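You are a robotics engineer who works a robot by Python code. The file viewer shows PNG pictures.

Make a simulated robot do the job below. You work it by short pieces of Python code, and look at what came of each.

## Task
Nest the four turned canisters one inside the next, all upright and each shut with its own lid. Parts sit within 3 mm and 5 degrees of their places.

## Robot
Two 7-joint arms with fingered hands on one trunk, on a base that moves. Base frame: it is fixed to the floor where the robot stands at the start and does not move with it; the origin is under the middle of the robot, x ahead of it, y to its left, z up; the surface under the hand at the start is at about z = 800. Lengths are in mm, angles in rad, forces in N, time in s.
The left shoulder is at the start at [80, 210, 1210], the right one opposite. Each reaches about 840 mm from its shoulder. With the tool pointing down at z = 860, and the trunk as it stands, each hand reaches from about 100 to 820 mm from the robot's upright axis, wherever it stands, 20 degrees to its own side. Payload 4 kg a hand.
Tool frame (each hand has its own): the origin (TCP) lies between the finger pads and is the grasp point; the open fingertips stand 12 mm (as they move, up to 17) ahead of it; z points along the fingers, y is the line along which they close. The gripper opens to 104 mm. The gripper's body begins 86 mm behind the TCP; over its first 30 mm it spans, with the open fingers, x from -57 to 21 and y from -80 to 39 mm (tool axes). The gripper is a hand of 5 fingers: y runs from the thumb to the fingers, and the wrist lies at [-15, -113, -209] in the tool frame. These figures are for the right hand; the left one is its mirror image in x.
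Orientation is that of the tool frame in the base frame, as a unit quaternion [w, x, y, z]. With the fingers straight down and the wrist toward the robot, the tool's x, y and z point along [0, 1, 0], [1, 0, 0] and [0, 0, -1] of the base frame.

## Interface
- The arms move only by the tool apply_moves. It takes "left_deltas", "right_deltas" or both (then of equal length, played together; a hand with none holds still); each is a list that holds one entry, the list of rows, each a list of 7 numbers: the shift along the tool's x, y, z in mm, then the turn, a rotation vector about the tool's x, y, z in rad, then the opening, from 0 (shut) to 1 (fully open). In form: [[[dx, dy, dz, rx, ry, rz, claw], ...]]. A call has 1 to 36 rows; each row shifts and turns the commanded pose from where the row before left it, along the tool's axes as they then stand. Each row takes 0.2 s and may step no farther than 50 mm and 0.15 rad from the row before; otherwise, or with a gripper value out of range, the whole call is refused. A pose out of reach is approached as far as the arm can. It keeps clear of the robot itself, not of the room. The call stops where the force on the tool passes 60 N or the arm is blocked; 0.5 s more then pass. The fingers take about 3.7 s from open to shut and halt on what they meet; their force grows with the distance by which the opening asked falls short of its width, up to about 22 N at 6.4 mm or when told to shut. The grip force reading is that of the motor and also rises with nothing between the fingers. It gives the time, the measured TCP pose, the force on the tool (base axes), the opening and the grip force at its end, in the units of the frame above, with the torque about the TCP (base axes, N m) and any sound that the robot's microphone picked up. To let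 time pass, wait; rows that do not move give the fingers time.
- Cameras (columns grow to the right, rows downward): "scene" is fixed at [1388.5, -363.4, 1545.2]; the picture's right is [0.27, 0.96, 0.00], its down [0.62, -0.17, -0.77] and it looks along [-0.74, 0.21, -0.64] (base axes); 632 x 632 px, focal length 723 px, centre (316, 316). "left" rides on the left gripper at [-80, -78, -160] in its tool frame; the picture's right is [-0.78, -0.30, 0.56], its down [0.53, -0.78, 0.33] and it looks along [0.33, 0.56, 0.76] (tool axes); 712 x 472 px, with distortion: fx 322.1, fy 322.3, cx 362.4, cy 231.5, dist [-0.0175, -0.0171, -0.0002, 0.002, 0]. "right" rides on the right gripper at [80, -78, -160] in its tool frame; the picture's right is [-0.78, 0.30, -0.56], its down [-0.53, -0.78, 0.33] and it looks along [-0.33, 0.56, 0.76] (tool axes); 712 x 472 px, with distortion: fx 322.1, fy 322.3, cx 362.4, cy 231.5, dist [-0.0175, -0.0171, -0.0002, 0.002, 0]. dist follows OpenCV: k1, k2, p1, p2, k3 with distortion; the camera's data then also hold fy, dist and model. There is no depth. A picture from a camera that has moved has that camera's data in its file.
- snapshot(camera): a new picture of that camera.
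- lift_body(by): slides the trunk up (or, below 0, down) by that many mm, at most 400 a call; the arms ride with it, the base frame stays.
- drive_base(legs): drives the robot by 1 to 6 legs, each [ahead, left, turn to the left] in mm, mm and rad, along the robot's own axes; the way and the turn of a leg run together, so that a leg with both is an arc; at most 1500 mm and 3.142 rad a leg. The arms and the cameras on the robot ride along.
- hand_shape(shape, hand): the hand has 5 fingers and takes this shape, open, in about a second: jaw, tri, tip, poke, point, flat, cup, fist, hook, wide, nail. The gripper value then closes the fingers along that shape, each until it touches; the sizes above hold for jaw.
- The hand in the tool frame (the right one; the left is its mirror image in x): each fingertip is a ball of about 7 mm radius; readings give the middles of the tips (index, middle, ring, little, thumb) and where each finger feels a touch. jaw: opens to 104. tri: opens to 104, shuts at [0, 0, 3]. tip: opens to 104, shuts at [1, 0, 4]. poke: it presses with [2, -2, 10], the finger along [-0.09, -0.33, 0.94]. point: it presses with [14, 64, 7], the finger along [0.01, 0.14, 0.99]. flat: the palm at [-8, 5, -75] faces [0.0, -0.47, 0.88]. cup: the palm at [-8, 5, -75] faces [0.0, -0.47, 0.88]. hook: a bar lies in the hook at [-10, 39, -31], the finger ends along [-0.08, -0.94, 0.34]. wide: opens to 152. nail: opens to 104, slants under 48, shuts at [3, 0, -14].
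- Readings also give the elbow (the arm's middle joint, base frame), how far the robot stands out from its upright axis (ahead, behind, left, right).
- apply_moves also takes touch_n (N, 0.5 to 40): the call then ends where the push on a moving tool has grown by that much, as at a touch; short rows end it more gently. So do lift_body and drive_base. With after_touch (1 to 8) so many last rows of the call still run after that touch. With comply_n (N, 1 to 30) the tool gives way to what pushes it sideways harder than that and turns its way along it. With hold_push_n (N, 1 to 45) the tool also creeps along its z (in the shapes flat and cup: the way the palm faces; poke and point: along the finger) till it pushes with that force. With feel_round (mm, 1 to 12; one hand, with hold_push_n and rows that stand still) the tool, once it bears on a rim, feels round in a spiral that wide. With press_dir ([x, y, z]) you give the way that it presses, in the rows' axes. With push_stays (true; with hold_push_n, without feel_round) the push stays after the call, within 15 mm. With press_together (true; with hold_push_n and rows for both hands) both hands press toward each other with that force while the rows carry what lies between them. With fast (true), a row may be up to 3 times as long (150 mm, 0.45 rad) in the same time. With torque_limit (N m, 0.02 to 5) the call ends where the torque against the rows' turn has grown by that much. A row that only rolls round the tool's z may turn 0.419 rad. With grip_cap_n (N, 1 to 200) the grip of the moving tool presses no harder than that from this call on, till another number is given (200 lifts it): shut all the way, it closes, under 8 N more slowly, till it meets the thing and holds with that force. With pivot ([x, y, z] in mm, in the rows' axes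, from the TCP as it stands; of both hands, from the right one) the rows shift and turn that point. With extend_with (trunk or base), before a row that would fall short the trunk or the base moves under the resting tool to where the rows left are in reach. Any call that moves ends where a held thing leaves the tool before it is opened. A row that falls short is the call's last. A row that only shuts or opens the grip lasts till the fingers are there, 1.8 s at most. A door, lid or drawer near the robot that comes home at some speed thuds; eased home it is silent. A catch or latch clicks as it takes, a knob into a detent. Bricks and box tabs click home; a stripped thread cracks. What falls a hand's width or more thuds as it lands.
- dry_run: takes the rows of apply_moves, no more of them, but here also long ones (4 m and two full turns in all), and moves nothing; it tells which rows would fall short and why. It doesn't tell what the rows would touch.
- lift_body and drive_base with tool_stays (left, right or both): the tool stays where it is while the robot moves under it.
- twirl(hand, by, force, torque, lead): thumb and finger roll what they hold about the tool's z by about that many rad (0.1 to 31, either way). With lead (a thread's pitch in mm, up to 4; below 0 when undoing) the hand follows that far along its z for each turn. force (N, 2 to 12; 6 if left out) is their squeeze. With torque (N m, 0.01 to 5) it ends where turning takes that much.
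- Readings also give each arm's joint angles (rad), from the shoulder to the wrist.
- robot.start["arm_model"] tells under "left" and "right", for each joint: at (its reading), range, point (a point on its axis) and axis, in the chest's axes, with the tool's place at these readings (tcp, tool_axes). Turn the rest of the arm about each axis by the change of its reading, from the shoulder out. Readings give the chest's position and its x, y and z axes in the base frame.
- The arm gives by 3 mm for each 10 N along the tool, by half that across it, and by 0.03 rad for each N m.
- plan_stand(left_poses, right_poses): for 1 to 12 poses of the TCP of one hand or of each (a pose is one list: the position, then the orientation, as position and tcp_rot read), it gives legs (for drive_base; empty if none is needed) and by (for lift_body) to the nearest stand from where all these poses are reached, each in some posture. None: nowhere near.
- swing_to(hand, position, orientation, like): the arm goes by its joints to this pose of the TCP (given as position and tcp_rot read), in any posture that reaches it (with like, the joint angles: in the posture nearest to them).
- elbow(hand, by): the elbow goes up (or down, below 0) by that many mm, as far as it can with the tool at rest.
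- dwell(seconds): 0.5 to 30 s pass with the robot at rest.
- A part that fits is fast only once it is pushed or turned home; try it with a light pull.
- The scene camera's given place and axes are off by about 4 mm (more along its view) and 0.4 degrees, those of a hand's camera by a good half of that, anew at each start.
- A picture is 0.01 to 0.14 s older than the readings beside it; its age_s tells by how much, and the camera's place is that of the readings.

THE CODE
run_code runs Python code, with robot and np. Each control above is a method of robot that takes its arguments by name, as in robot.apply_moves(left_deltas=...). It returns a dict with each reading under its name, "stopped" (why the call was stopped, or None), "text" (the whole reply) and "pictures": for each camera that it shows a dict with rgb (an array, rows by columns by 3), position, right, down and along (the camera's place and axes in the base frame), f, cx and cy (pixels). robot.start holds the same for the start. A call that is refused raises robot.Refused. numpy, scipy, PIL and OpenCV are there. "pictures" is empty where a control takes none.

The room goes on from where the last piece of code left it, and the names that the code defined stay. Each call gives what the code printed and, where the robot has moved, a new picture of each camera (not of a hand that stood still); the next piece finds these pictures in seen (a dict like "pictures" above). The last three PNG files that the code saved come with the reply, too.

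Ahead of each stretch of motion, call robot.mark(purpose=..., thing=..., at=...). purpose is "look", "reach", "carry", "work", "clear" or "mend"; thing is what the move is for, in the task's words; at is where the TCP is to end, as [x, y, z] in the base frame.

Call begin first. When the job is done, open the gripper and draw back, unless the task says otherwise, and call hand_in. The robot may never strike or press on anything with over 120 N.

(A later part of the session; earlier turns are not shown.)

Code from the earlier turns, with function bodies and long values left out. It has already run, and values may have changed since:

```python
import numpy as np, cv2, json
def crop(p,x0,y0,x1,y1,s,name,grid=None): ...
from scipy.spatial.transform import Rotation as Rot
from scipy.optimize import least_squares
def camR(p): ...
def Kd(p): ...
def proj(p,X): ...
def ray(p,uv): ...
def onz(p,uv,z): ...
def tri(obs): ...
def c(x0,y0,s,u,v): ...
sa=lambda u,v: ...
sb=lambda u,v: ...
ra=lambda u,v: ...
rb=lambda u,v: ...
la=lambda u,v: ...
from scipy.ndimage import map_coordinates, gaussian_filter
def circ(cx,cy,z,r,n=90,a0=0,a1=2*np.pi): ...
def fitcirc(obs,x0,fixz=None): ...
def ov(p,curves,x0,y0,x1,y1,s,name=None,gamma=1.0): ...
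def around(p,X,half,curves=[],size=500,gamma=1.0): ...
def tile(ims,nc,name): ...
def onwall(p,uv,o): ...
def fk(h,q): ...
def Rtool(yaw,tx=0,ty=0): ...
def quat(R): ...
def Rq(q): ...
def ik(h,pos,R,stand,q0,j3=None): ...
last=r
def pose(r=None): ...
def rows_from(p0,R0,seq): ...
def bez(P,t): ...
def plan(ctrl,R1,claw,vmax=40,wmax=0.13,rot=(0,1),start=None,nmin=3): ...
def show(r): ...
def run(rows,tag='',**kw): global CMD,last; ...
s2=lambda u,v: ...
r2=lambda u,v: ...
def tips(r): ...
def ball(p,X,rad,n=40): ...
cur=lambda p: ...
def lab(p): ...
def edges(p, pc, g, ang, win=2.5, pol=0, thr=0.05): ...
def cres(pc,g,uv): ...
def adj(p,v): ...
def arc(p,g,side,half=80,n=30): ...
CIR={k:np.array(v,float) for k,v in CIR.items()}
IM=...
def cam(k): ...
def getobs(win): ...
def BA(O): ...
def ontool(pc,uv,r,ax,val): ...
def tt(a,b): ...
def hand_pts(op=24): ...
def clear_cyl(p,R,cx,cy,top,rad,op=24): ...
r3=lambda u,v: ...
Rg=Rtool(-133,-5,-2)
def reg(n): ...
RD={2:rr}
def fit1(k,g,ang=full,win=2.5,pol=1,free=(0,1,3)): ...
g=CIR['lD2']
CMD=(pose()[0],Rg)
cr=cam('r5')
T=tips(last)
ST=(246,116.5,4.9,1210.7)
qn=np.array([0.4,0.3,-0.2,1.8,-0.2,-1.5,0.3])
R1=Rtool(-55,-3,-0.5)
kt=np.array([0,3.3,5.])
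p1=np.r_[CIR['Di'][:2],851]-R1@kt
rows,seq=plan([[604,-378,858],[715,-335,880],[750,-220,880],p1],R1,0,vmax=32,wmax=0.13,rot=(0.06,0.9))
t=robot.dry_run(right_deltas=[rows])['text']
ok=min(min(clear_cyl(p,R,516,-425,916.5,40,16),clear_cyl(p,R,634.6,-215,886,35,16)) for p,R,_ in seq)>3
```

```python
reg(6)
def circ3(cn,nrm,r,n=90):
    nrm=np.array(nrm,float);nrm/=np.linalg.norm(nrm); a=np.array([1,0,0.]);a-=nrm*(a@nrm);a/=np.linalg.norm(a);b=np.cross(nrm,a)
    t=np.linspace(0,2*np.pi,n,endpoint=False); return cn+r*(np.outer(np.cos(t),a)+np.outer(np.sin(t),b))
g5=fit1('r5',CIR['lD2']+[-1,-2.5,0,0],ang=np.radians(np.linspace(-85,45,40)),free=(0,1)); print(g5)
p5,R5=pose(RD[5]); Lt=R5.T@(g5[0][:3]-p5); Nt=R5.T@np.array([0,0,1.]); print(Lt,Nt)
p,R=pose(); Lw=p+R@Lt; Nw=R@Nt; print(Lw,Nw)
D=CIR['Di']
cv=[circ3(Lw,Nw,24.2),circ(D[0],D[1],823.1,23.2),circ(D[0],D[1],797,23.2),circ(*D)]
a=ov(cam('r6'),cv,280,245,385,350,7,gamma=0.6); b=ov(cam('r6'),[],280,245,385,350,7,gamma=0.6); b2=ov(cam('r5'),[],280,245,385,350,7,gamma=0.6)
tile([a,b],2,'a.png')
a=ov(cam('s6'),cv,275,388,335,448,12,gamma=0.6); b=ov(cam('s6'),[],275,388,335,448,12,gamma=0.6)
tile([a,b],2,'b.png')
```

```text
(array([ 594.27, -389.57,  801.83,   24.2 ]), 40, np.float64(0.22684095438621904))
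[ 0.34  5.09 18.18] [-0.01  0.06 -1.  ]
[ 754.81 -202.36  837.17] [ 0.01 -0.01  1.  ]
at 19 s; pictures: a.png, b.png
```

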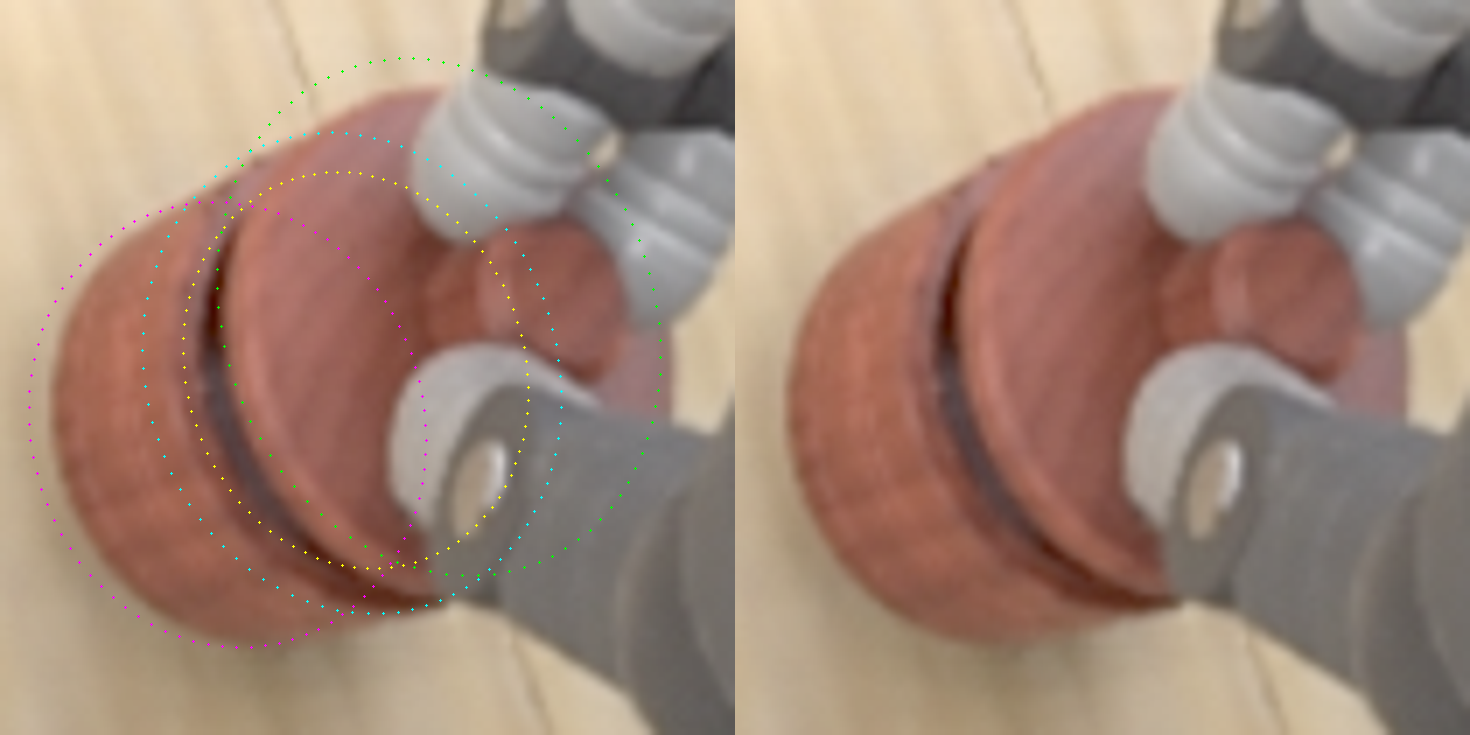

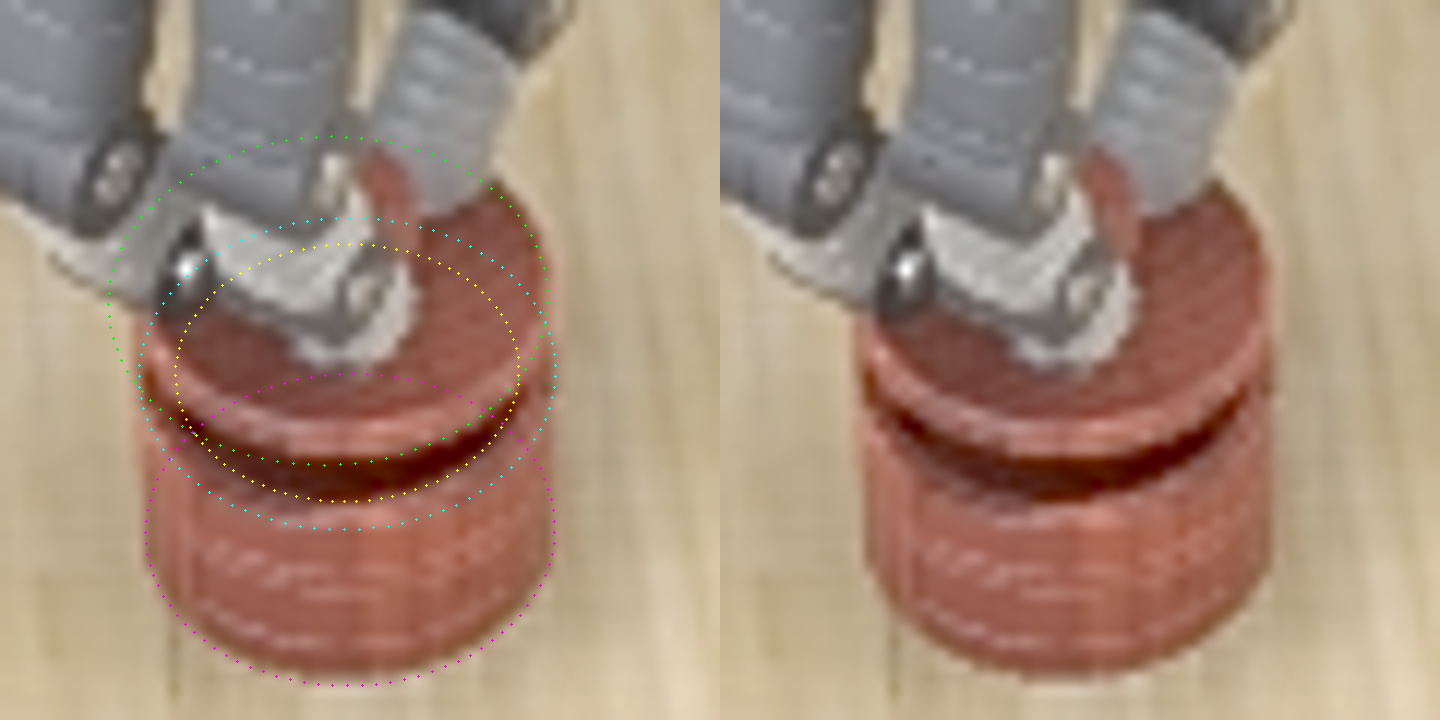

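```python
from scipy.spatial import ConvexHull
def silres(pc,rings,uv):
    U=np.vstack([proj(pc,X) for X in rings]); E=ConvexHull(U).equations
    return (uv@E[:,:2].T+E[:,2]).max(1)
def body(cn,n,prof):
    n=np.array(n,float)/np.linalg.norm(n); return [circ3(np.array(cn)+n*h,n,r,120) for h,r in prof]
def chroma(p):
    if '_ch' not in p:
        a=p['rgb'].astype(float)+12; p['_ch']=dict(rgb=p['rgb'],_lab=np.repeat(gaussian_filter(2.5*np.log(a[...,1]/a[...,0]),0.6)[...,None],3,2))
    return p['_ch']
def snap(p,uv,cen,win=1.5,pol=0):
    L=lab(p); out=[]; s=np.arange(-win-.5,win+.51,0.1)
    for u in uv:
        n=(u-cen)/np.linalg.norm(u-cen); Pn=u+s[:,None]*n; t=np.array([-n[1],n[0]])
        val=np.mean([np.stack([map_coordinates(L[...,i],[Pn[:,1]+k*t[1],Pn[:,0]+k*t[0]],order=3,mode='nearest') for i in range(3)],-1) for k in (-1,0,1)],0)
        gr=val[10:]-val[:-10]; sc_=np.linalg.norm(gr,axis=1) if pol==0 else pol*gr.mean(1)
        out.append(u+s[5:-5][sc_.argmax()]*n)
    return np.array(out)
def pts(x0,y0,s,L): return np.array([c(x0,y0,s,*a) for a in L])
def fitxy(pc,uv,cn,prof,n=(0,0,1),fr=True):
    f=lambda x:np.r_[silres(pc,body([x[0],x[1],cn[2]],n,[(h,r+x[2]) for h,r in prof]),uv),x[2]*(0.5 if fr else 50)]
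    s=least_squares(f,[cn[0],cn[1],0],loss='soft_l1',f_scale=0.5); return s.x,round(float(np.sqrt(np.mean(s.fun**2))),2)
lidp=lambda R_:[(-2,R_-.5),(-1.5,R_),(1,R_),(2,R_-1)]
canp=lambda R_,H:[(0,R_-1.5),(1.5,R_),(H,R_)]
hl=pts(280,245,7,[(227,330),(240,430),(275,505),(325,562),(385,594),(415,90),(350,115),(290,163),(250,225),(674,370)])
hf=pts(280,245,7,[(52,400),(62,480),(100,565),(170,628),(270,649),(70,310),(110,250),(190,200),(380,622)])
hr=pts(280,245,7,[(203,350),(215,440),(250,515),(300,570),(370,604),(210,280)])
sl=pts(275,388,12,[(165,385),(230,440),(340,463),(440,443),(510,392),(552,280),(520,205)])
sf=pts(275,388,12,[(145,550),(175,612),(250,665),(350,681),(450,662),(525,605),(553,520),(140,440),(555,420)])
sr=pts(275,388,12,[(200,440),(260,485),(345,502),(430,486),(490,442)])
for k,l,f,rm in (('r6',hl,hf,hr),('s6',sl,sf,sr)):
    pc=cam(k); im=IM[k][1]
    l=snap(im,l,proj(pc,Lw)[0],1);f=snap(im,f,proj(pc,[D[0],D[1],800])[0],1);rm=snap(im,rm,proj(pc,D[:3])[0],1,1)
    print(k,'lid',fitxy(pc,l,Lw,lidp(23.3)),'can',fitxy(pc,f,[D[0],D[1],796],canp(23.3,27)),'rim',fitxy(pc,rm,D[:3],[(0,19.2)],fr=False))
```

```text
r6 lid (array([ 751.65, -201.65,    0.41]), 0.27) can (array([ 752.5 , -202.01,   -0.05]), 0.07) rim (array([ 750.03, -199.71,    0.  ]), 0.96)
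s6 lid (array([ 754.31, -200.78,   -0.3 ]), 0.18) can (array([ 753.13, -200.14,   -0.17]), 0.19) rim (array([ 753.59, -200.33,    0.  ]), 0.17)
at 19 s; pictures: none, as the robot has not moved
```

```python
def down(steps,dxy=(0,0),claw=0,R1=None,nxy=2):
    p0,R0=CMD; z=np.cumsum(steps); R1=R0 if R1 is None else R1; w=Rot.from_matrix(R0.T@R1).as_rotvec()
    return rows_from(p0,R0,[(p0+np.r_[np.array(dxy)*min(1,(i+1)/nxy),-z[i]],R0@Rot.from_rotvec(w*min(1,(i+1)/nxy)).as_matrix(),claw) for i in range(len(z))])
robot.mark(purpose='carry',thing='lid of the smallest canister',at=[752,-197,844.5])
r=run(down([2,2,1.5]+[1]*9,(0.7,0.4)),'lD on D',touch_n=2)
```

```text
time: 21.2
right_position: [751.8, -197.7, 846.4]
right_tcp_rot: [0.024, 0.954, 0.3, 0.002]
right_wrist_force: [0.0, 0.7, 1.2]
right_torque: [0.02, 0.0, 0.04]
right_gripper_width: 12.5
right_finger_force: 9.4
right_shape: tri
right_fingertips: [[7.8, 13.3, 3.7], [-7.6, 13.8, 3.3], [-25.0, -4.2, -64.8], [-37.0, -5.1, -69.5], [0.6, -9.4, 2.0]]
right_touch: [[4.8, 9.8, 3.6], [-5.3, 10.7, 3.2], -, -, [-1.5, -4.1, 2.3]]
right_joint angles: [0.52, 0.272, -0.459, 1.726, -0.45, -1.564, 0.899]
right_elbow: [398.6, -122.8, 916.0]
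right joints allow a turn about the tool's z of: [2.618, -4.189]
chest position: [250.3, 115.6, 1211.3]
stopped in row 10 (right hand): the force on the tool changed by as much as was asked; the commanded pose now lies on the row's line, as far along as the tool got
meas-cmd [-0.31 -1.06  5.08] [ 0.19  0.26 -0.09] stopped stopped in row 10 (right hand): the force on the tool changed by as much as was asked; the commanded pose now lies on the row's line, as far along as the tool got
at 21 s; pictures: scene, right
```

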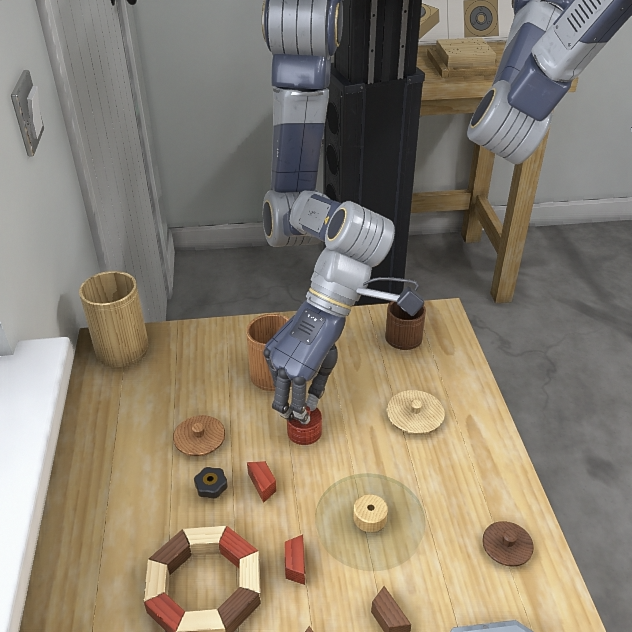

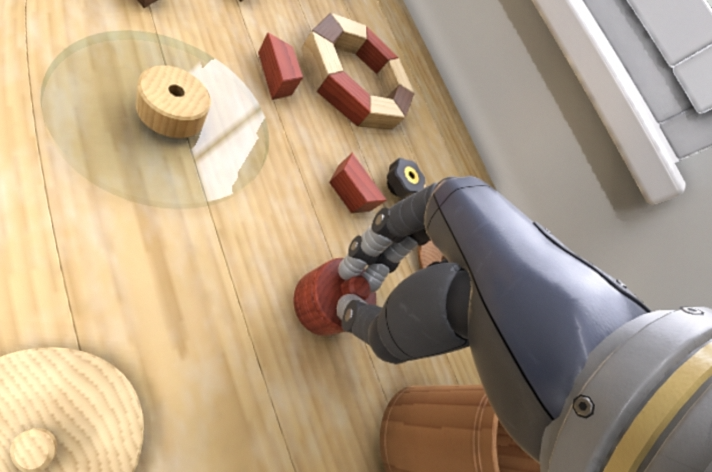

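```python
reg(7)
a=ov(cam('r7'),[],280,245,385,350,7,gamma=0.6); b=ov(cam('s7'),[],275,388,335,448,12.25,gamma=0.6)
tile([a,b],2,'a.png')
```

```text
at 21 s; pictures: a.png
```

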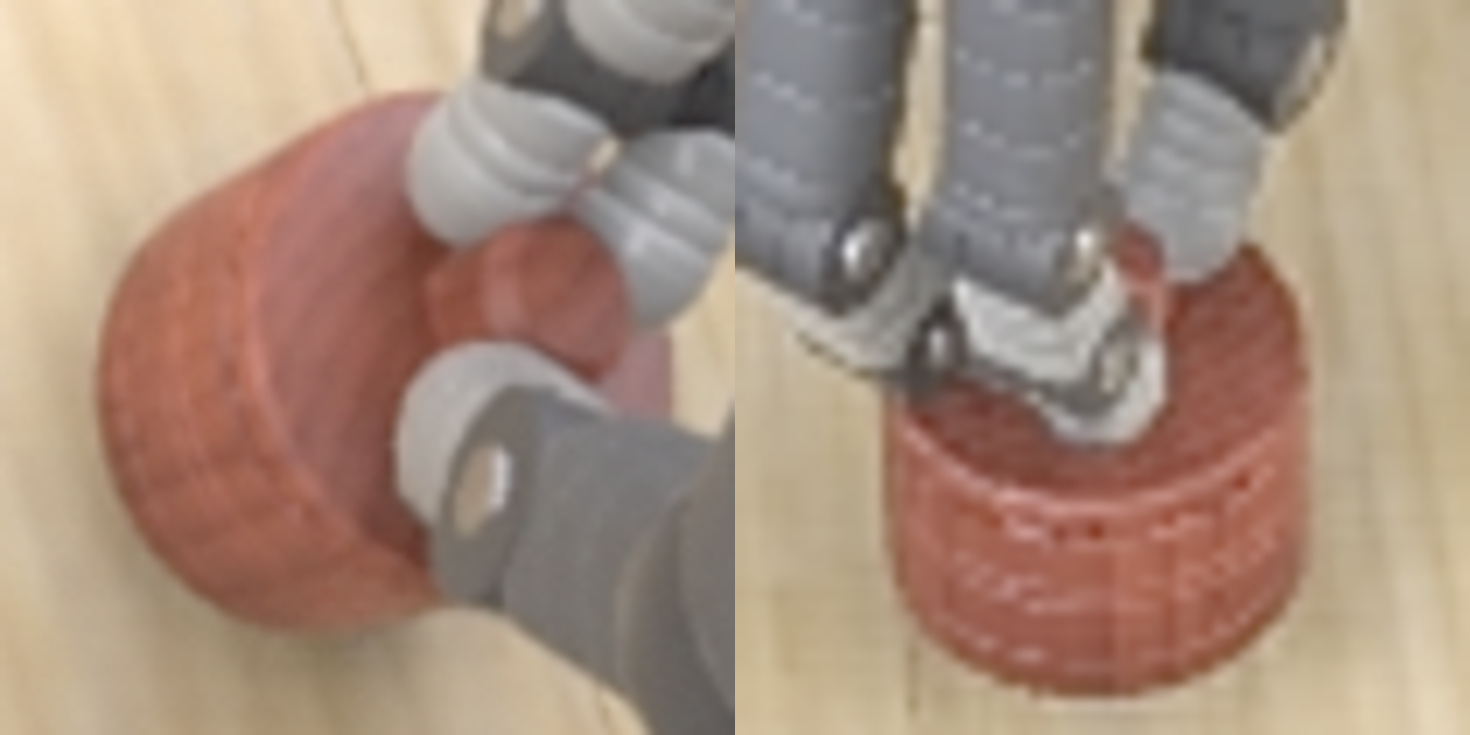

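```python
CMD=(pose()[0],R1)
robot.mark(purpose='work',thing='lid of the smallest canister',at=[752,-197.7,845.5])
pd=[float(x) for x in CMD[1].T@np.array([0,0,-1.])]
r=run([[0,0,0,0,0,0,0]]*6,'press lD',hold_push_n=12,press_dir=pd)
```

```text
time: 22.5
right_position: [751.0, -196.9, 842.4]
right_tcp_rot: [0.025, 0.953, 0.301, 0.005]
right_wrist_force: [-0.6, 1.2, 12.0]
right_mean force: [-0.66, 0.28, 8.91]
right_torque: [0.09, 0.04, -0.03]
right_gripper_width: 14.0
right_finger_force: 12.4
right_shape: tri
right_fingertips: [[8.9, 12.9, 2.2], [-9.3, 14.7, 2.7], [-25.0, -4.2, -64.8], [-37.0, -5.1, -69.5], [-0.3, -7.6, 0.9]]
right_touch: [[4.3, 10.5, 2.7], [-6.6, 9.7, 2.5], -, -, [0.8, -6.3, 5.6]]
right_joint angles: [0.52, 0.267, -0.459, 1.717, -0.454, -1.548, 0.908]
right_elbow: [401.9, -122.2, 919.0]
right joints allow a turn about the tool's z of: [2.618, -4.189]
chest position: [248.7, 116.0, 1211.1]
heard: snap
meas-cmd [-0.8  0.8 -4. ] [ 0.18 -0.1   0.06] stopped None
at 23 s; pictures: scene
```

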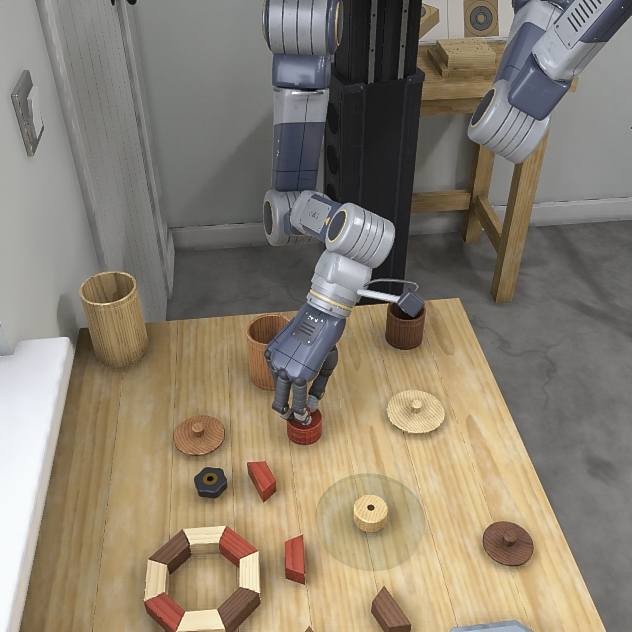

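```python
CMD=(pose()[0],R1)
robot.mark(purpose='carry',thing='smallest canister, shut',at=[610,0,858])
r=run(down([-2,-3,-5,-7,-7]),'lift D')
```

```text
time: 24.0
right_position: [751.7, -196.5, 860.7]
right_tcp_rot: [0.023, 0.953, 0.301, 0.002]
right_wrist_force: [1.1, -0.6, -0.4]
right_torque: [0.03, 0.0, 0.02]
right_gripper_width: 12.6
right_finger_force: 8.6
right_shape: tri
right_fingertips: [[8.5, 13.1, 4.0], [-9.3, 14.7, 2.7], [-25.0, -4.2, -64.8], [-37.0, -5.1, -69.5], [0.8, -9.1, 1.4]]
right_touch: [[5.5, 10.0, 2.7], [-6.2, 9.1, 2.8], -, -, [-0.7, -2.5, 2.0]]
right_joint angles: [0.51, 0.298, -0.452, 1.752, -0.443, -1.613, 0.88]
right_elbow: [407.4, -124.8, 919.3]
right joints allow a turn about the tool's z of: [2.618, -4.189]
chest position: [251.5, 114.7, 1210.8]
meas-cmd [ 0.7  0.4 -5.7] [0.3  0.3  0.05] stopped None
at 24 s; pictures: scene, right
```

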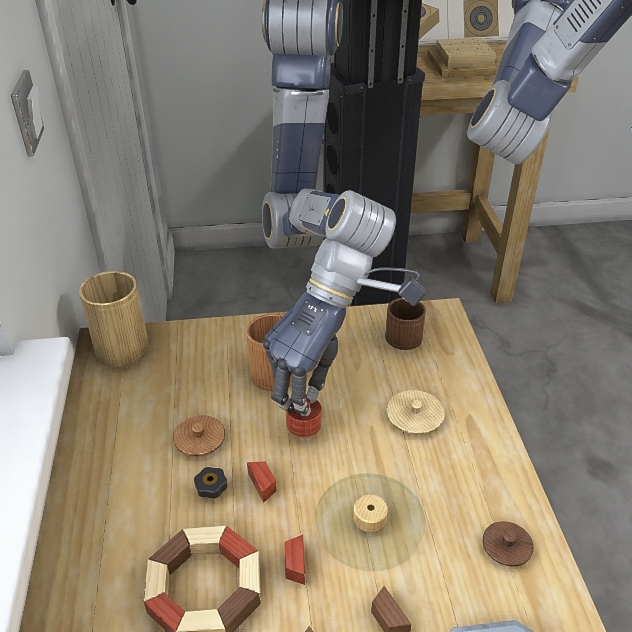

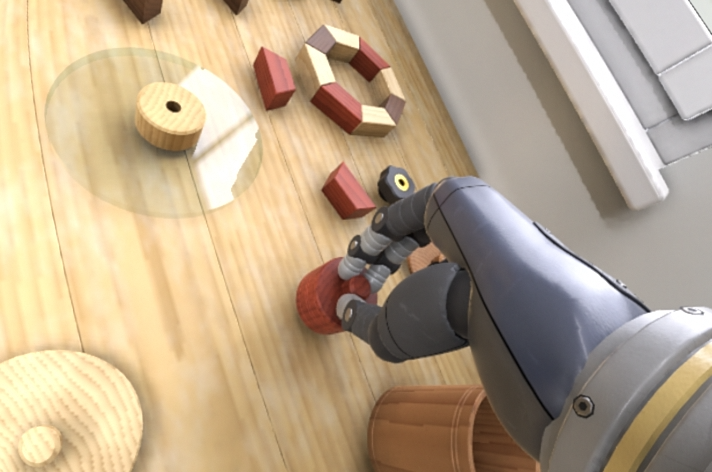

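```python
reg(8)
CMD=(pose()[0],R1)
Ct=np.array([0.0,3.6,19.5])   # lid flange middle in tool axes
R1=Rtool(20,-3,-0.5); p1=np.r_[CIR['Ci'][:2]-(R1@Ct)[:2],912]
rows,seq=plan([[745,-175,900],[650,-50,935],[p1[0]+3,p1[1]-3,928],p1],R1,0,vmax=32,wmax=0.13,rot=(0.0,0.85))
le=np.array(last['left_elbow'])
for p,R,_ in seq:
    print(p.round(),round(clear_cyl(p,R,634.6,-215,886,35,16)),round(np.linalg.norm(p+R@np.array([84,-85,-170])-le)))
t=robot.dry_run(right_deltas=[rows])['text'];print(t)
if t.startswith('every row'):
    robot.mark(purpose='carry',thing='smallest canister, shut',at=[float(p1[0]),float(p1[1]),860.])
    r=run(rows,'D over C')
```

```text
[ 751. -195.  863.] 45 336
[ 749. -190.  869.] 47 325
[ 743. -181.  877.] 50 306
[ 734. -167.  886.] 54 279
[ 723. -150.  895.] 59 250
[ 711. -134.  902.] 65 223
[ 698. -117.  908.] 72 200
[ 686. -100.  913.] 80 180
[673. -83. 917.] 90 164
[659. -66. 920.] 102 153
[646. -49. 923.] 115 148
[632. -32. 923.] 130 146
[620. -17. 922.] 140 138
[612.  -7. 919.] 147 131
[607.  -2. 914.] 149 129
[606.  -1. 912.] 149 129
every row is in reach
right fingertips at the last pose, as now bent (base frame): [[616.0, 11.0, 909.0], [623.0, -6.0, 910.0], [608.0, -28.0, 977.0], [611.0, -39.0, 982.0], [598.0, -4.0, 910.0]]
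time: 27.5
right_position: [605.5, -2.8, 911.9]
right_tcp_rot: [0.016, 0.571, 0.821, 0.019]
right_wrist_force: [-1.2, -0.2, 0.0]
right_torque: [-0.03, -0.03, 0.0]
right_gripper_width: 12.7
right_finger_force: 8.1
right_shape: tri
right_fingertips: [[8.5, 13.1, 4.0], [-7.8, 14.0, 3.4], [-25.0, -4.2, -64.8], [-37.0, -5.1, -69.5], [-0.5, -9.4, 2.8]]
right_touch: [[4.3, 9.6, 2.9], [-4.5, 10.4, 3.3], -, -, [-0.5, -3.8, 1.7]]
right_joint angles: [0.471, -0.229, -0.522, 2.412, 0.054, -1.536, -0.253]
right_elbow: [262.8, -66.8, 921.3]
right joints allow a turn about the tool's z of: [0.873, -4.014]
chest position: [251.1, 114.3, 1209.8]
meas-cmd [-0.91 -1.46 -0.1 ] [0.17 0.24 0.37] stopped None
at 28 s; pictures: scene, right
```

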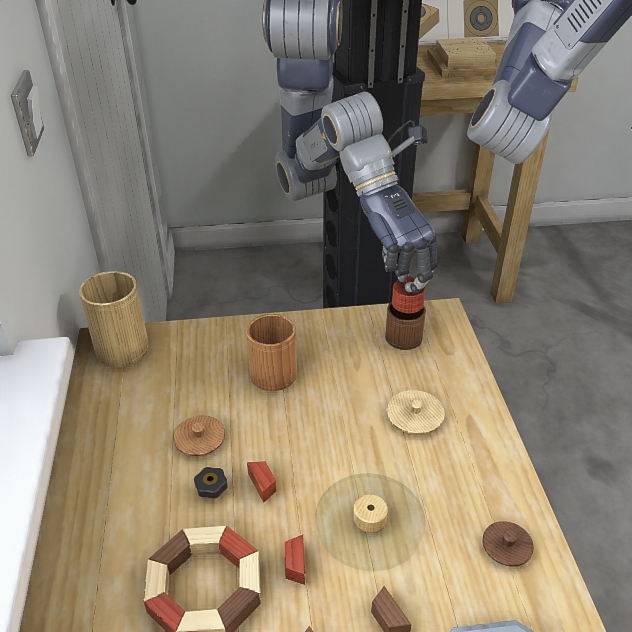

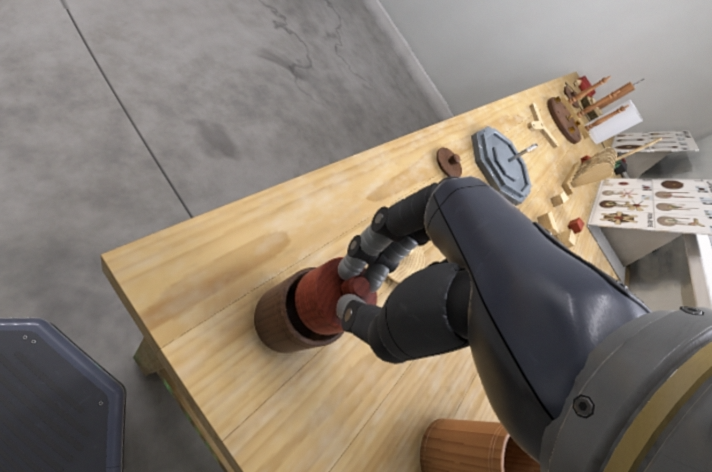

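```python
reg(9)
p,R=pose(); Lw=p+R@Ct; Cc=CIR['Ci']; print(Lw)
cv=[circ(Lw[0],Lw[1],Lw[2]+1.5,23.3),circ(Lw[0],Lw[1],Lw[2]-28,23.3),circ(*Cc),circ(Cc[0],Cc[1],797.5,28.7)]
a=ov(cam('r9'),cv,245,235,385,375,5.25,gamma=0.6); b=ov(cam('s9'),cv,370,275,445,350,9.8,gamma=0.6)
tile([a,b],2,'a.png')
ov(cam('r9'),[],245,245,385,365,8,'b.png',gamma=0.6); ov(cam('s9'),[],370,272,445,355,12,'c.png',gamma=0.6)
```

```text
[609.81  -1.3  892.6 ]
at 28 s; pictures: a.png, b.png, c.png
```

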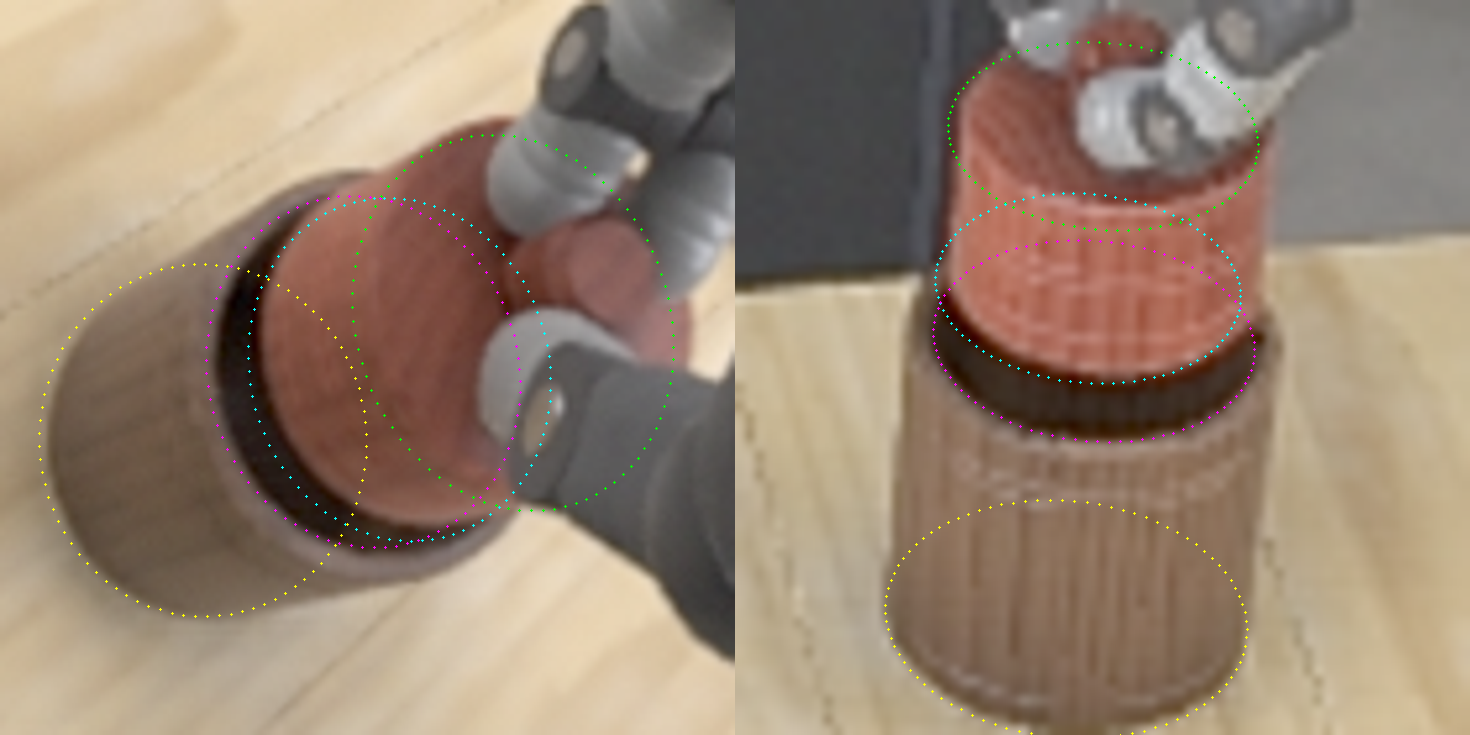

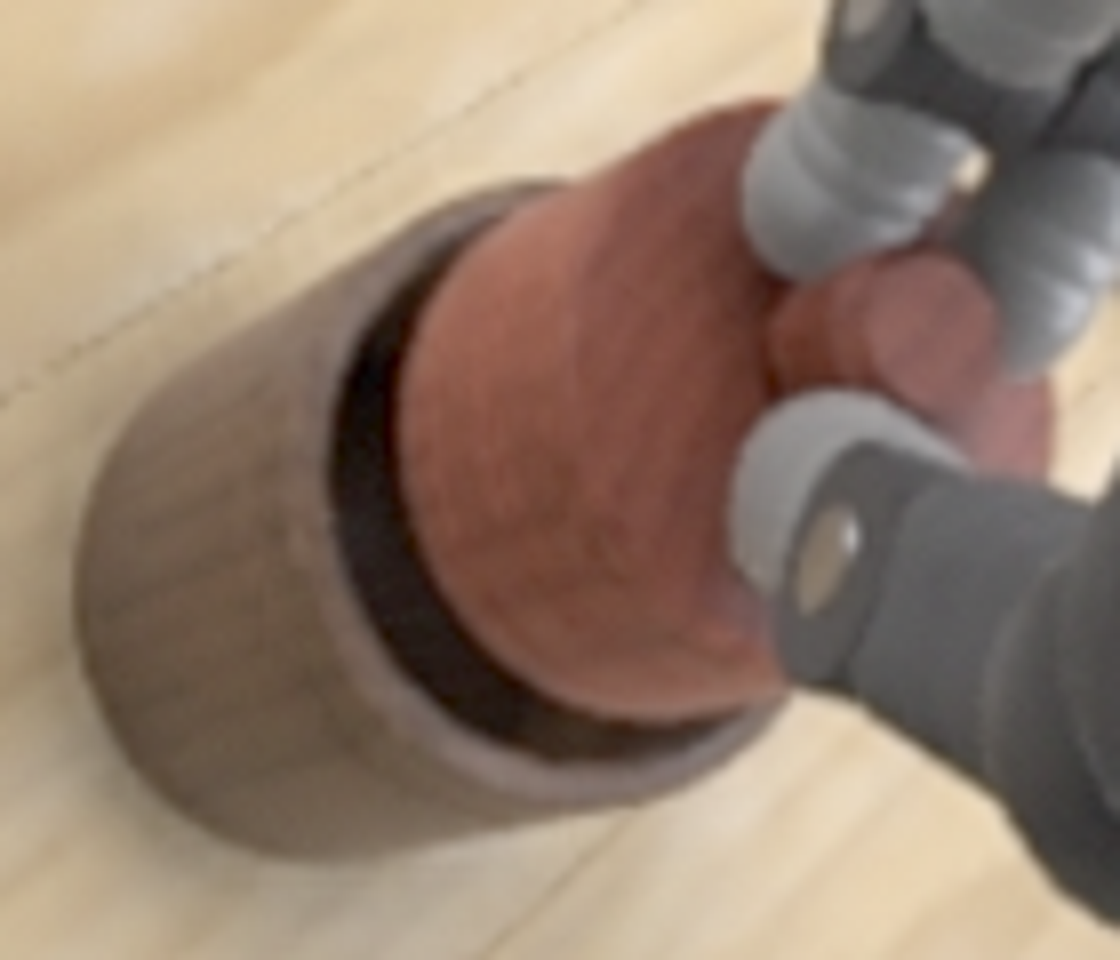

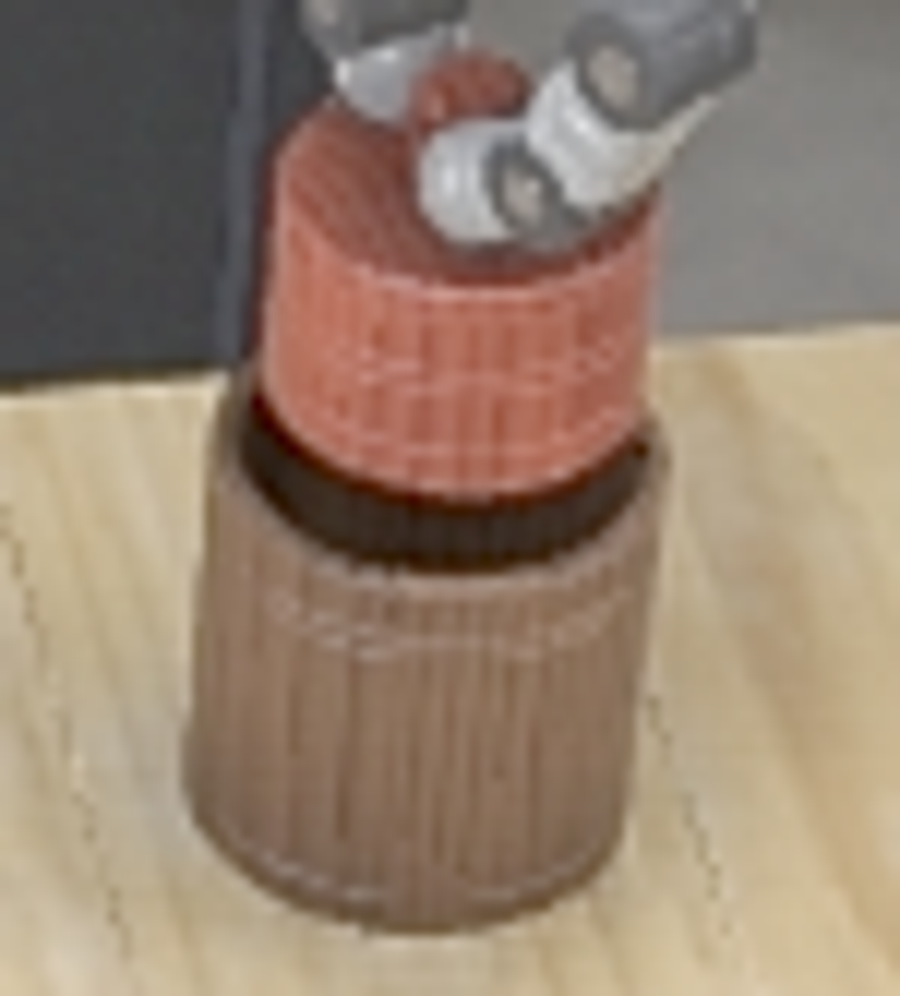

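```python
def shifted(pc,d):
    q=dict(pc); q['position']=pc['position']+np.array([d[0],d[1],0]); return q
def fitbody(views,cn,prof,tiltw=10,n0=(0,0)):
    def f(x):
        rings=body(x[:3],[x[3],x[4],1],[(h,r+x[5]) for h,r in prof])
        return np.concatenate([silres(pc,rings,uv) for pc,uv in views]+[[(x[3]-n0[0])*tiltw,(x[4]-n0[1])*tiltw,x[5]*.5]])
    s=least_squares(f,[*cn,0,0,0],loss='soft_l1',f_scale=0.5,x_scale=[1,1,1,.02,.02,1]); x=s.x
    return x[:3],np.degrees(x[3:5]),round(x[5],2),round(float(np.sqrt(np.mean(s.fun**2))),2)
H={'held':pts(245,245,8,[(397,430),(415,545),(470,645),(550,703),(660,724),(740,712),(420,325),(470,245),(600,170),(690,118),(760,98),(1055,430)]),
   'rim':pts(245,245,8,[(332,470),(350,575),(400,662),(480,730),(590,764),(670,752),(350,360),(400,282)]),
   'out':pts(245,245,8,[(75,610),(100,720),(180,820),(330,866),(500,830),(680,792),(100,470),(200,355),(330,270),(480,190)])}
Sx={'held':pts(370,272,12,[(258,385),(290,445),(360,486),(460,502),(560,485),(625,445),(265,290),(277,165),(652,300),(660,215),(315,112)]),
   'rim':pts(370,272,12,[(240,455),(280,517),(350,555),(455,573),(555,556),(625,505)]),
   'out':pts(370,272,12,[(186,770),(215,850),(300,912),(420,935),(540,908),(615,835),(645,650),(665,490),(198,600),(210,460)])}
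views=[]
for k,M in (('r9',H),('s9',Sx)):
    pc=cam(k); im=IM[k][1]
    h=snap(im,M['held'],proj(pc,Lw-[0,0,14])[0],1); rm=snap(im,M['rim'],proj(pc,Cc[:3])[0],1,1); o=snap(im,M['out'],proj(pc,[Cc[0],Cc[1],825])[0],1)
    a=fitxy(pc,rm,Cc[:3],[(0,24.6)]); b=fitxy(pc,o,[Cc[0],Cc[1],796],canp(28.7,58.5))
    print(k,'rim',a,'out',b,'held',fitxy(pc,h,Lw-[0,0,29],canp(23.3,30)+[(31,22.3)]))
    views.append((shifted(pc,Cc[:2]-(a[0][:2]+b[0][:2])/2),h))
print(Cc,fitbody(views,Lw-[0,0,29],canp(23.3,30)+[(31,22.3)]))
```

```text
r9 rim (array([611.97,  -1.61,   0.67]), 0.31) out (array([611.78,  -1.3 ,   0.28]), 0.12) held (array([612.94,  -1.29,   0.5 ]), 0.47)
s9 rim (array([610.52,   0.02,   0.36]), 0.15) out (array([609.55,   0.41,   0.1 ]), 0.16) held (array([608.73,   1.08,   0.25]), 0.3)
[610.81   0.08 854.71  24.67] (array([611.03,   1.07, 865.33]), array([ 0.28, -2.36]), np.float64(0.49), 0.27)
at 28 s; pictures: none, as the robot has not moved
```

```python
R1=Rot.from_euler('x',-1,degrees=True).as_matrix()@R1
robot.mark(purpose='carry',thing='smallest canister, shut',at=[606,-2,858])
r=run(down([2,3,3,3,3,3,4,5,5,5,5,4,3,2]+[1.2]*12,(-0.1,0),R1=R1),'D in C',touch_n=2)
```

```text
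time: 31.8
right_position: [604.2, -2.1, 861.0]
right_tcp_rot: [0.023, 0.571, 0.82, 0.008]
right_wrist_force: [-0.3, 0.7, 0.8]
right_torque: [-0.02, 0.02, -0.02]
right_gripper_width: 13.3
right_finger_force: 8.4
right_shape: tri
right_fingertips: [[8.5, 13.1, 4.0], [-7.7, 13.4, 3.2], [-25.0, -4.2, -64.8], [-37.0, -5.1, -69.5], [1.4, -9.8, 2.5]]
right_touch: [[4.5, 9.3, 3.2], [-5.3, 9.3, 2.9], -, -, [-0.2, -4.0, 2.2]]
right_joint angles: [0.485, -0.405, -0.482, 2.295, 0.028, -1.276, -0.375]
right_elbow: [218.3, -44.7, 941.1]
right joints allow a turn about the tool's z of: [0.349, -4.189]
chest position: [251.1, 114.3, 1210.2]
stopped in row 19 (right hand): the force on the tool changed by as much as was asked; the commanded pose now lies on the row's line, as far along as the tool got
meas-cmd [-2.11 -0.76 13.4 ] [-0.32  0.3   0.26] stopped stopped in row 19 (right hand): the force on the tool changed by as much as was asked; the commanded pose now lies on the row's line, as far along as the tool got
at 32 s; pictures: scene, right
```

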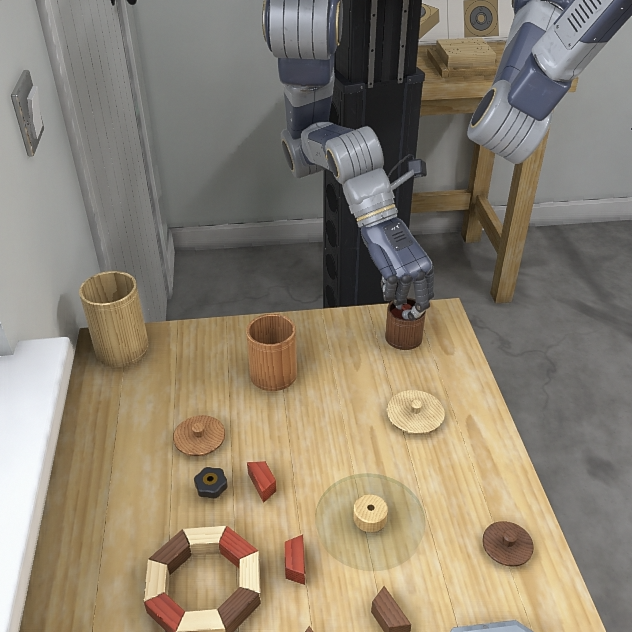

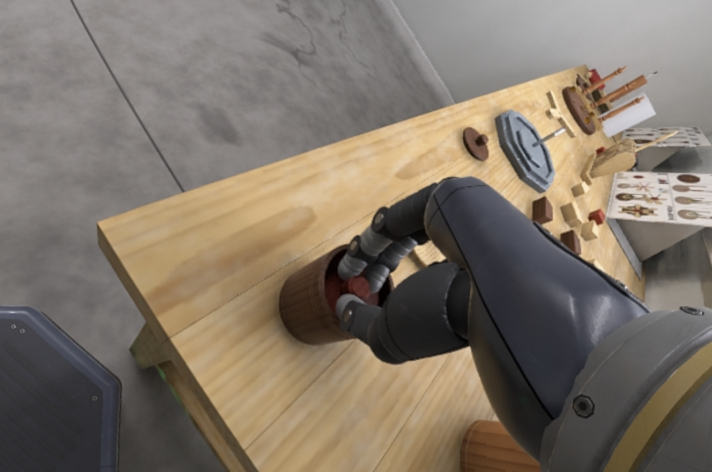

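```python
reg(10)
a=ov(cam('r10'),[],265,225,405,365,5.25,gamma=0.6); b=ov(cam('s10'),[],370,275,445,350,9.8,gamma=0.6)
tile([a,b],2,'a.png')
CMD=(pose()[0],R1)
robot.mark(purpose='clear',thing='smallest canister, shut',at=[604,-2,886])
r=run(down([-1,-0.7,-0.3,0,-2,-5,-8,-8],claw=0.18),'release D')
```

```text
time: 34.3
right_position: [606.2, -1.7, 884.4]
right_tcp_rot: [0.023, 0.571, 0.82, 0.008]
right_wrist_force: [0.3, -0.1, -0.6]
right_torque: [0.0, -0.03, 0.02]
right_gripper_width: 17.3
right_finger_force: 0.1
right_shape: tri
right_fingertips: [[8.7, 16.3, 4.0], [-7.9, 17.2, 4.2], [-25.5, -8.6, -56.8], [-36.9, -7.4, -63.1], [-0.5, -16.5, 3.1]]
right_joint angles: [0.485, -0.335, -0.518, 2.353, 0.014, -1.391, -0.323]
right_elbow: [234.8, -51.5, 931.3]
right joints allow a turn about the tool's z of: [1.047, -1.222]
chest position: [251.1, 114.3, 1210.2]
meas-cmd [ 2.   0.4 -1.6] [-0.32  0.3   0.26] stopped None
at 34 s; pictures: scene, right, a.png
```

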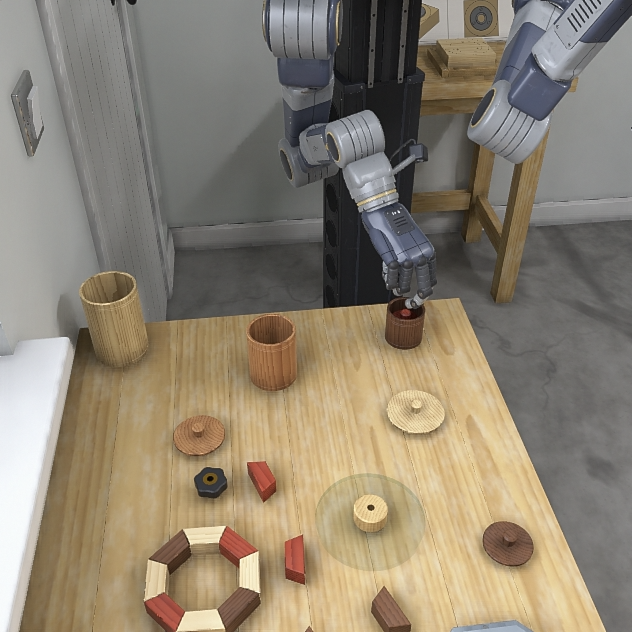

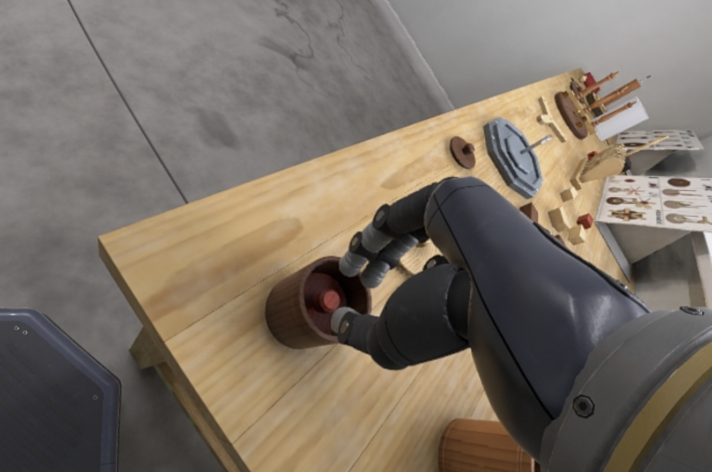

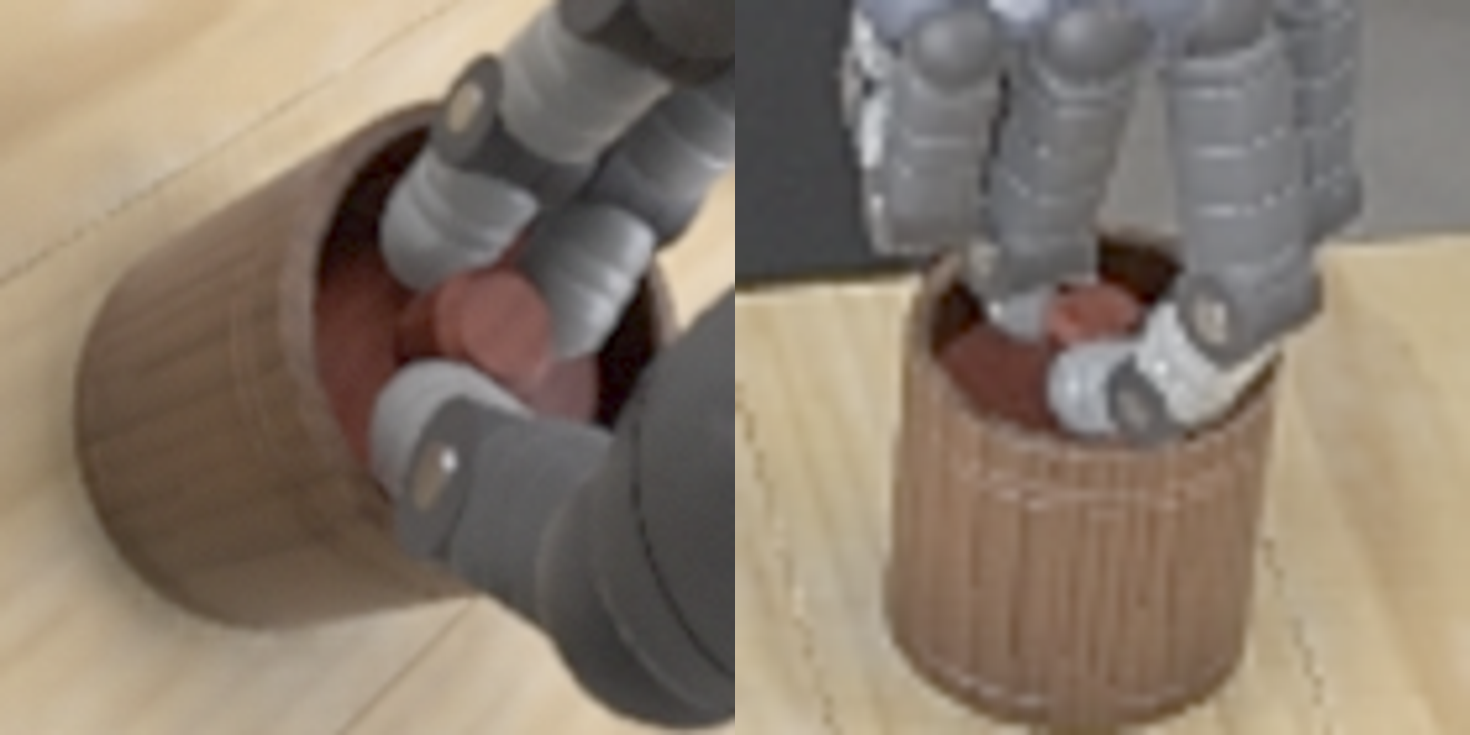

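```python
reg(11)
cv=[circ(*Cc),circ(Cc[0],Cc[1],845,7.5,30)]
a=ov(cam('r11'),cv,255,235,395,375,5.25,gamma=0.6); b=ov(cam('s11'),cv,370,275,445,350,9.8,gamma=0.6)
tile([a,b],2,'a.png')
print(fit1('s11',CIR['lC'],free=(0,1)),fit1('s0',CIR['lC'],free=(0,1)),fit1('r11',CIR['lC'],free=(0,1)))
```

```text
(array([988.45, -17.  , 801.99,  29.54]), 60, np.float64(0.2926987488190897)) (array([988.44, -16.99, 801.99,  29.54]), 60, np.float64(0.2933530093943212)) (array([986.11, -16.96, 801.99,  29.54]), 59, np.float64(0.6220454038257663))
at 34 s; pictures: a.png
```

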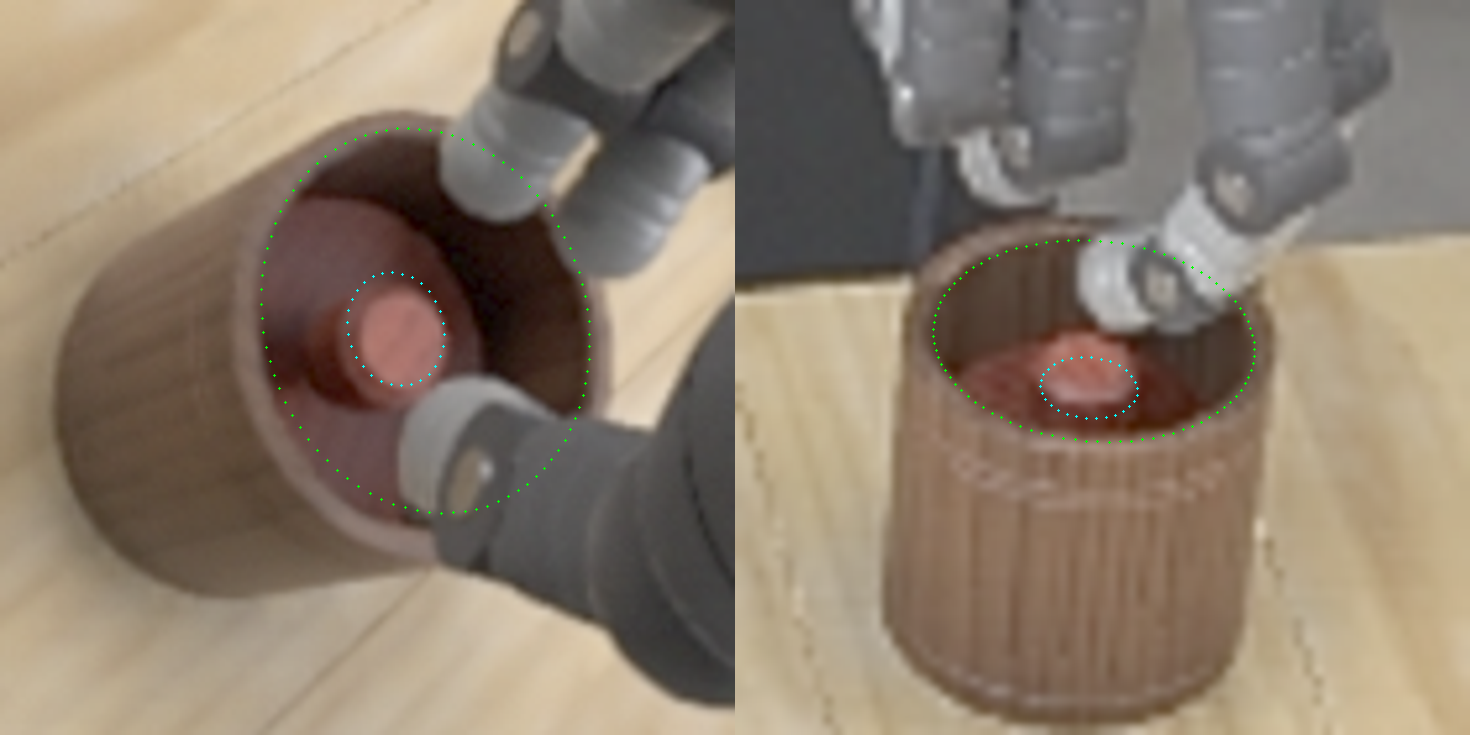

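```python
CMD=(pose()[0],R1)
R1=Rtool(8,-3,0); kn=np.r_[CIR['lC'][:2],815.5]; pg=kn-R1@np.array([0,3,4])
rows,seq=plan([[640,-4,900],[950,-22,875],pg+[0,0,20]],R1,0.25,vmax=42)
t=robot.dry_run(right_deltas=[rows])['text'];print(t,len(rows))
if t.startswith('every row'):
    robot.mark(purpose='reach',thing='lid of the second smallest canister',at=[float(x) for x in pg])
    r=run(rows,'hover lC')
```

```text
every row is in reach
right fingertips at the last pose, as now bent (base frame): [[1000.0, -6.0, 834.0], [1003.0, -22.0, 834.0], [978.0, -43.0, 894.0], [981.0, -55.0, 900.0], [969.0, -19.0, 833.0]] 13
time: 37.4
right_position: [986.0, -17.6, 836.8]
right_tcp_rot: [0.013, 0.654, 0.756, 0.015]
right_wrist_force: [0.3, 0.4, 0.1]
right_torque: [0.02, 0.01, 0.02]
right_gripper_width: 23.1
right_finger_force: 0.1
right_shape: tri
right_fingertips: [[9.2, 20.4, 3.9], [-7.9, 19.8, 4.2], [-24.7, -6.8, -55.0], [-37.0, -8.0, -61.8], [0.3, -21.2, 3.1]]
right_joint angles: [0.185, 0.922, -0.469, 0.74, 0.314, -0.915, 0.084]
right_elbow: [573.4, -120.2, 1017.0]
right joints allow a turn about the tool's z of: [1.047, -0.698]
chest position: [252.6, 114.5, 1209.9]
meas-cmd [ 0.61 -0.17 -2.54] [-0.1   0.72  0.28] stopped None
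at 37 s; pictures: scene, right
```

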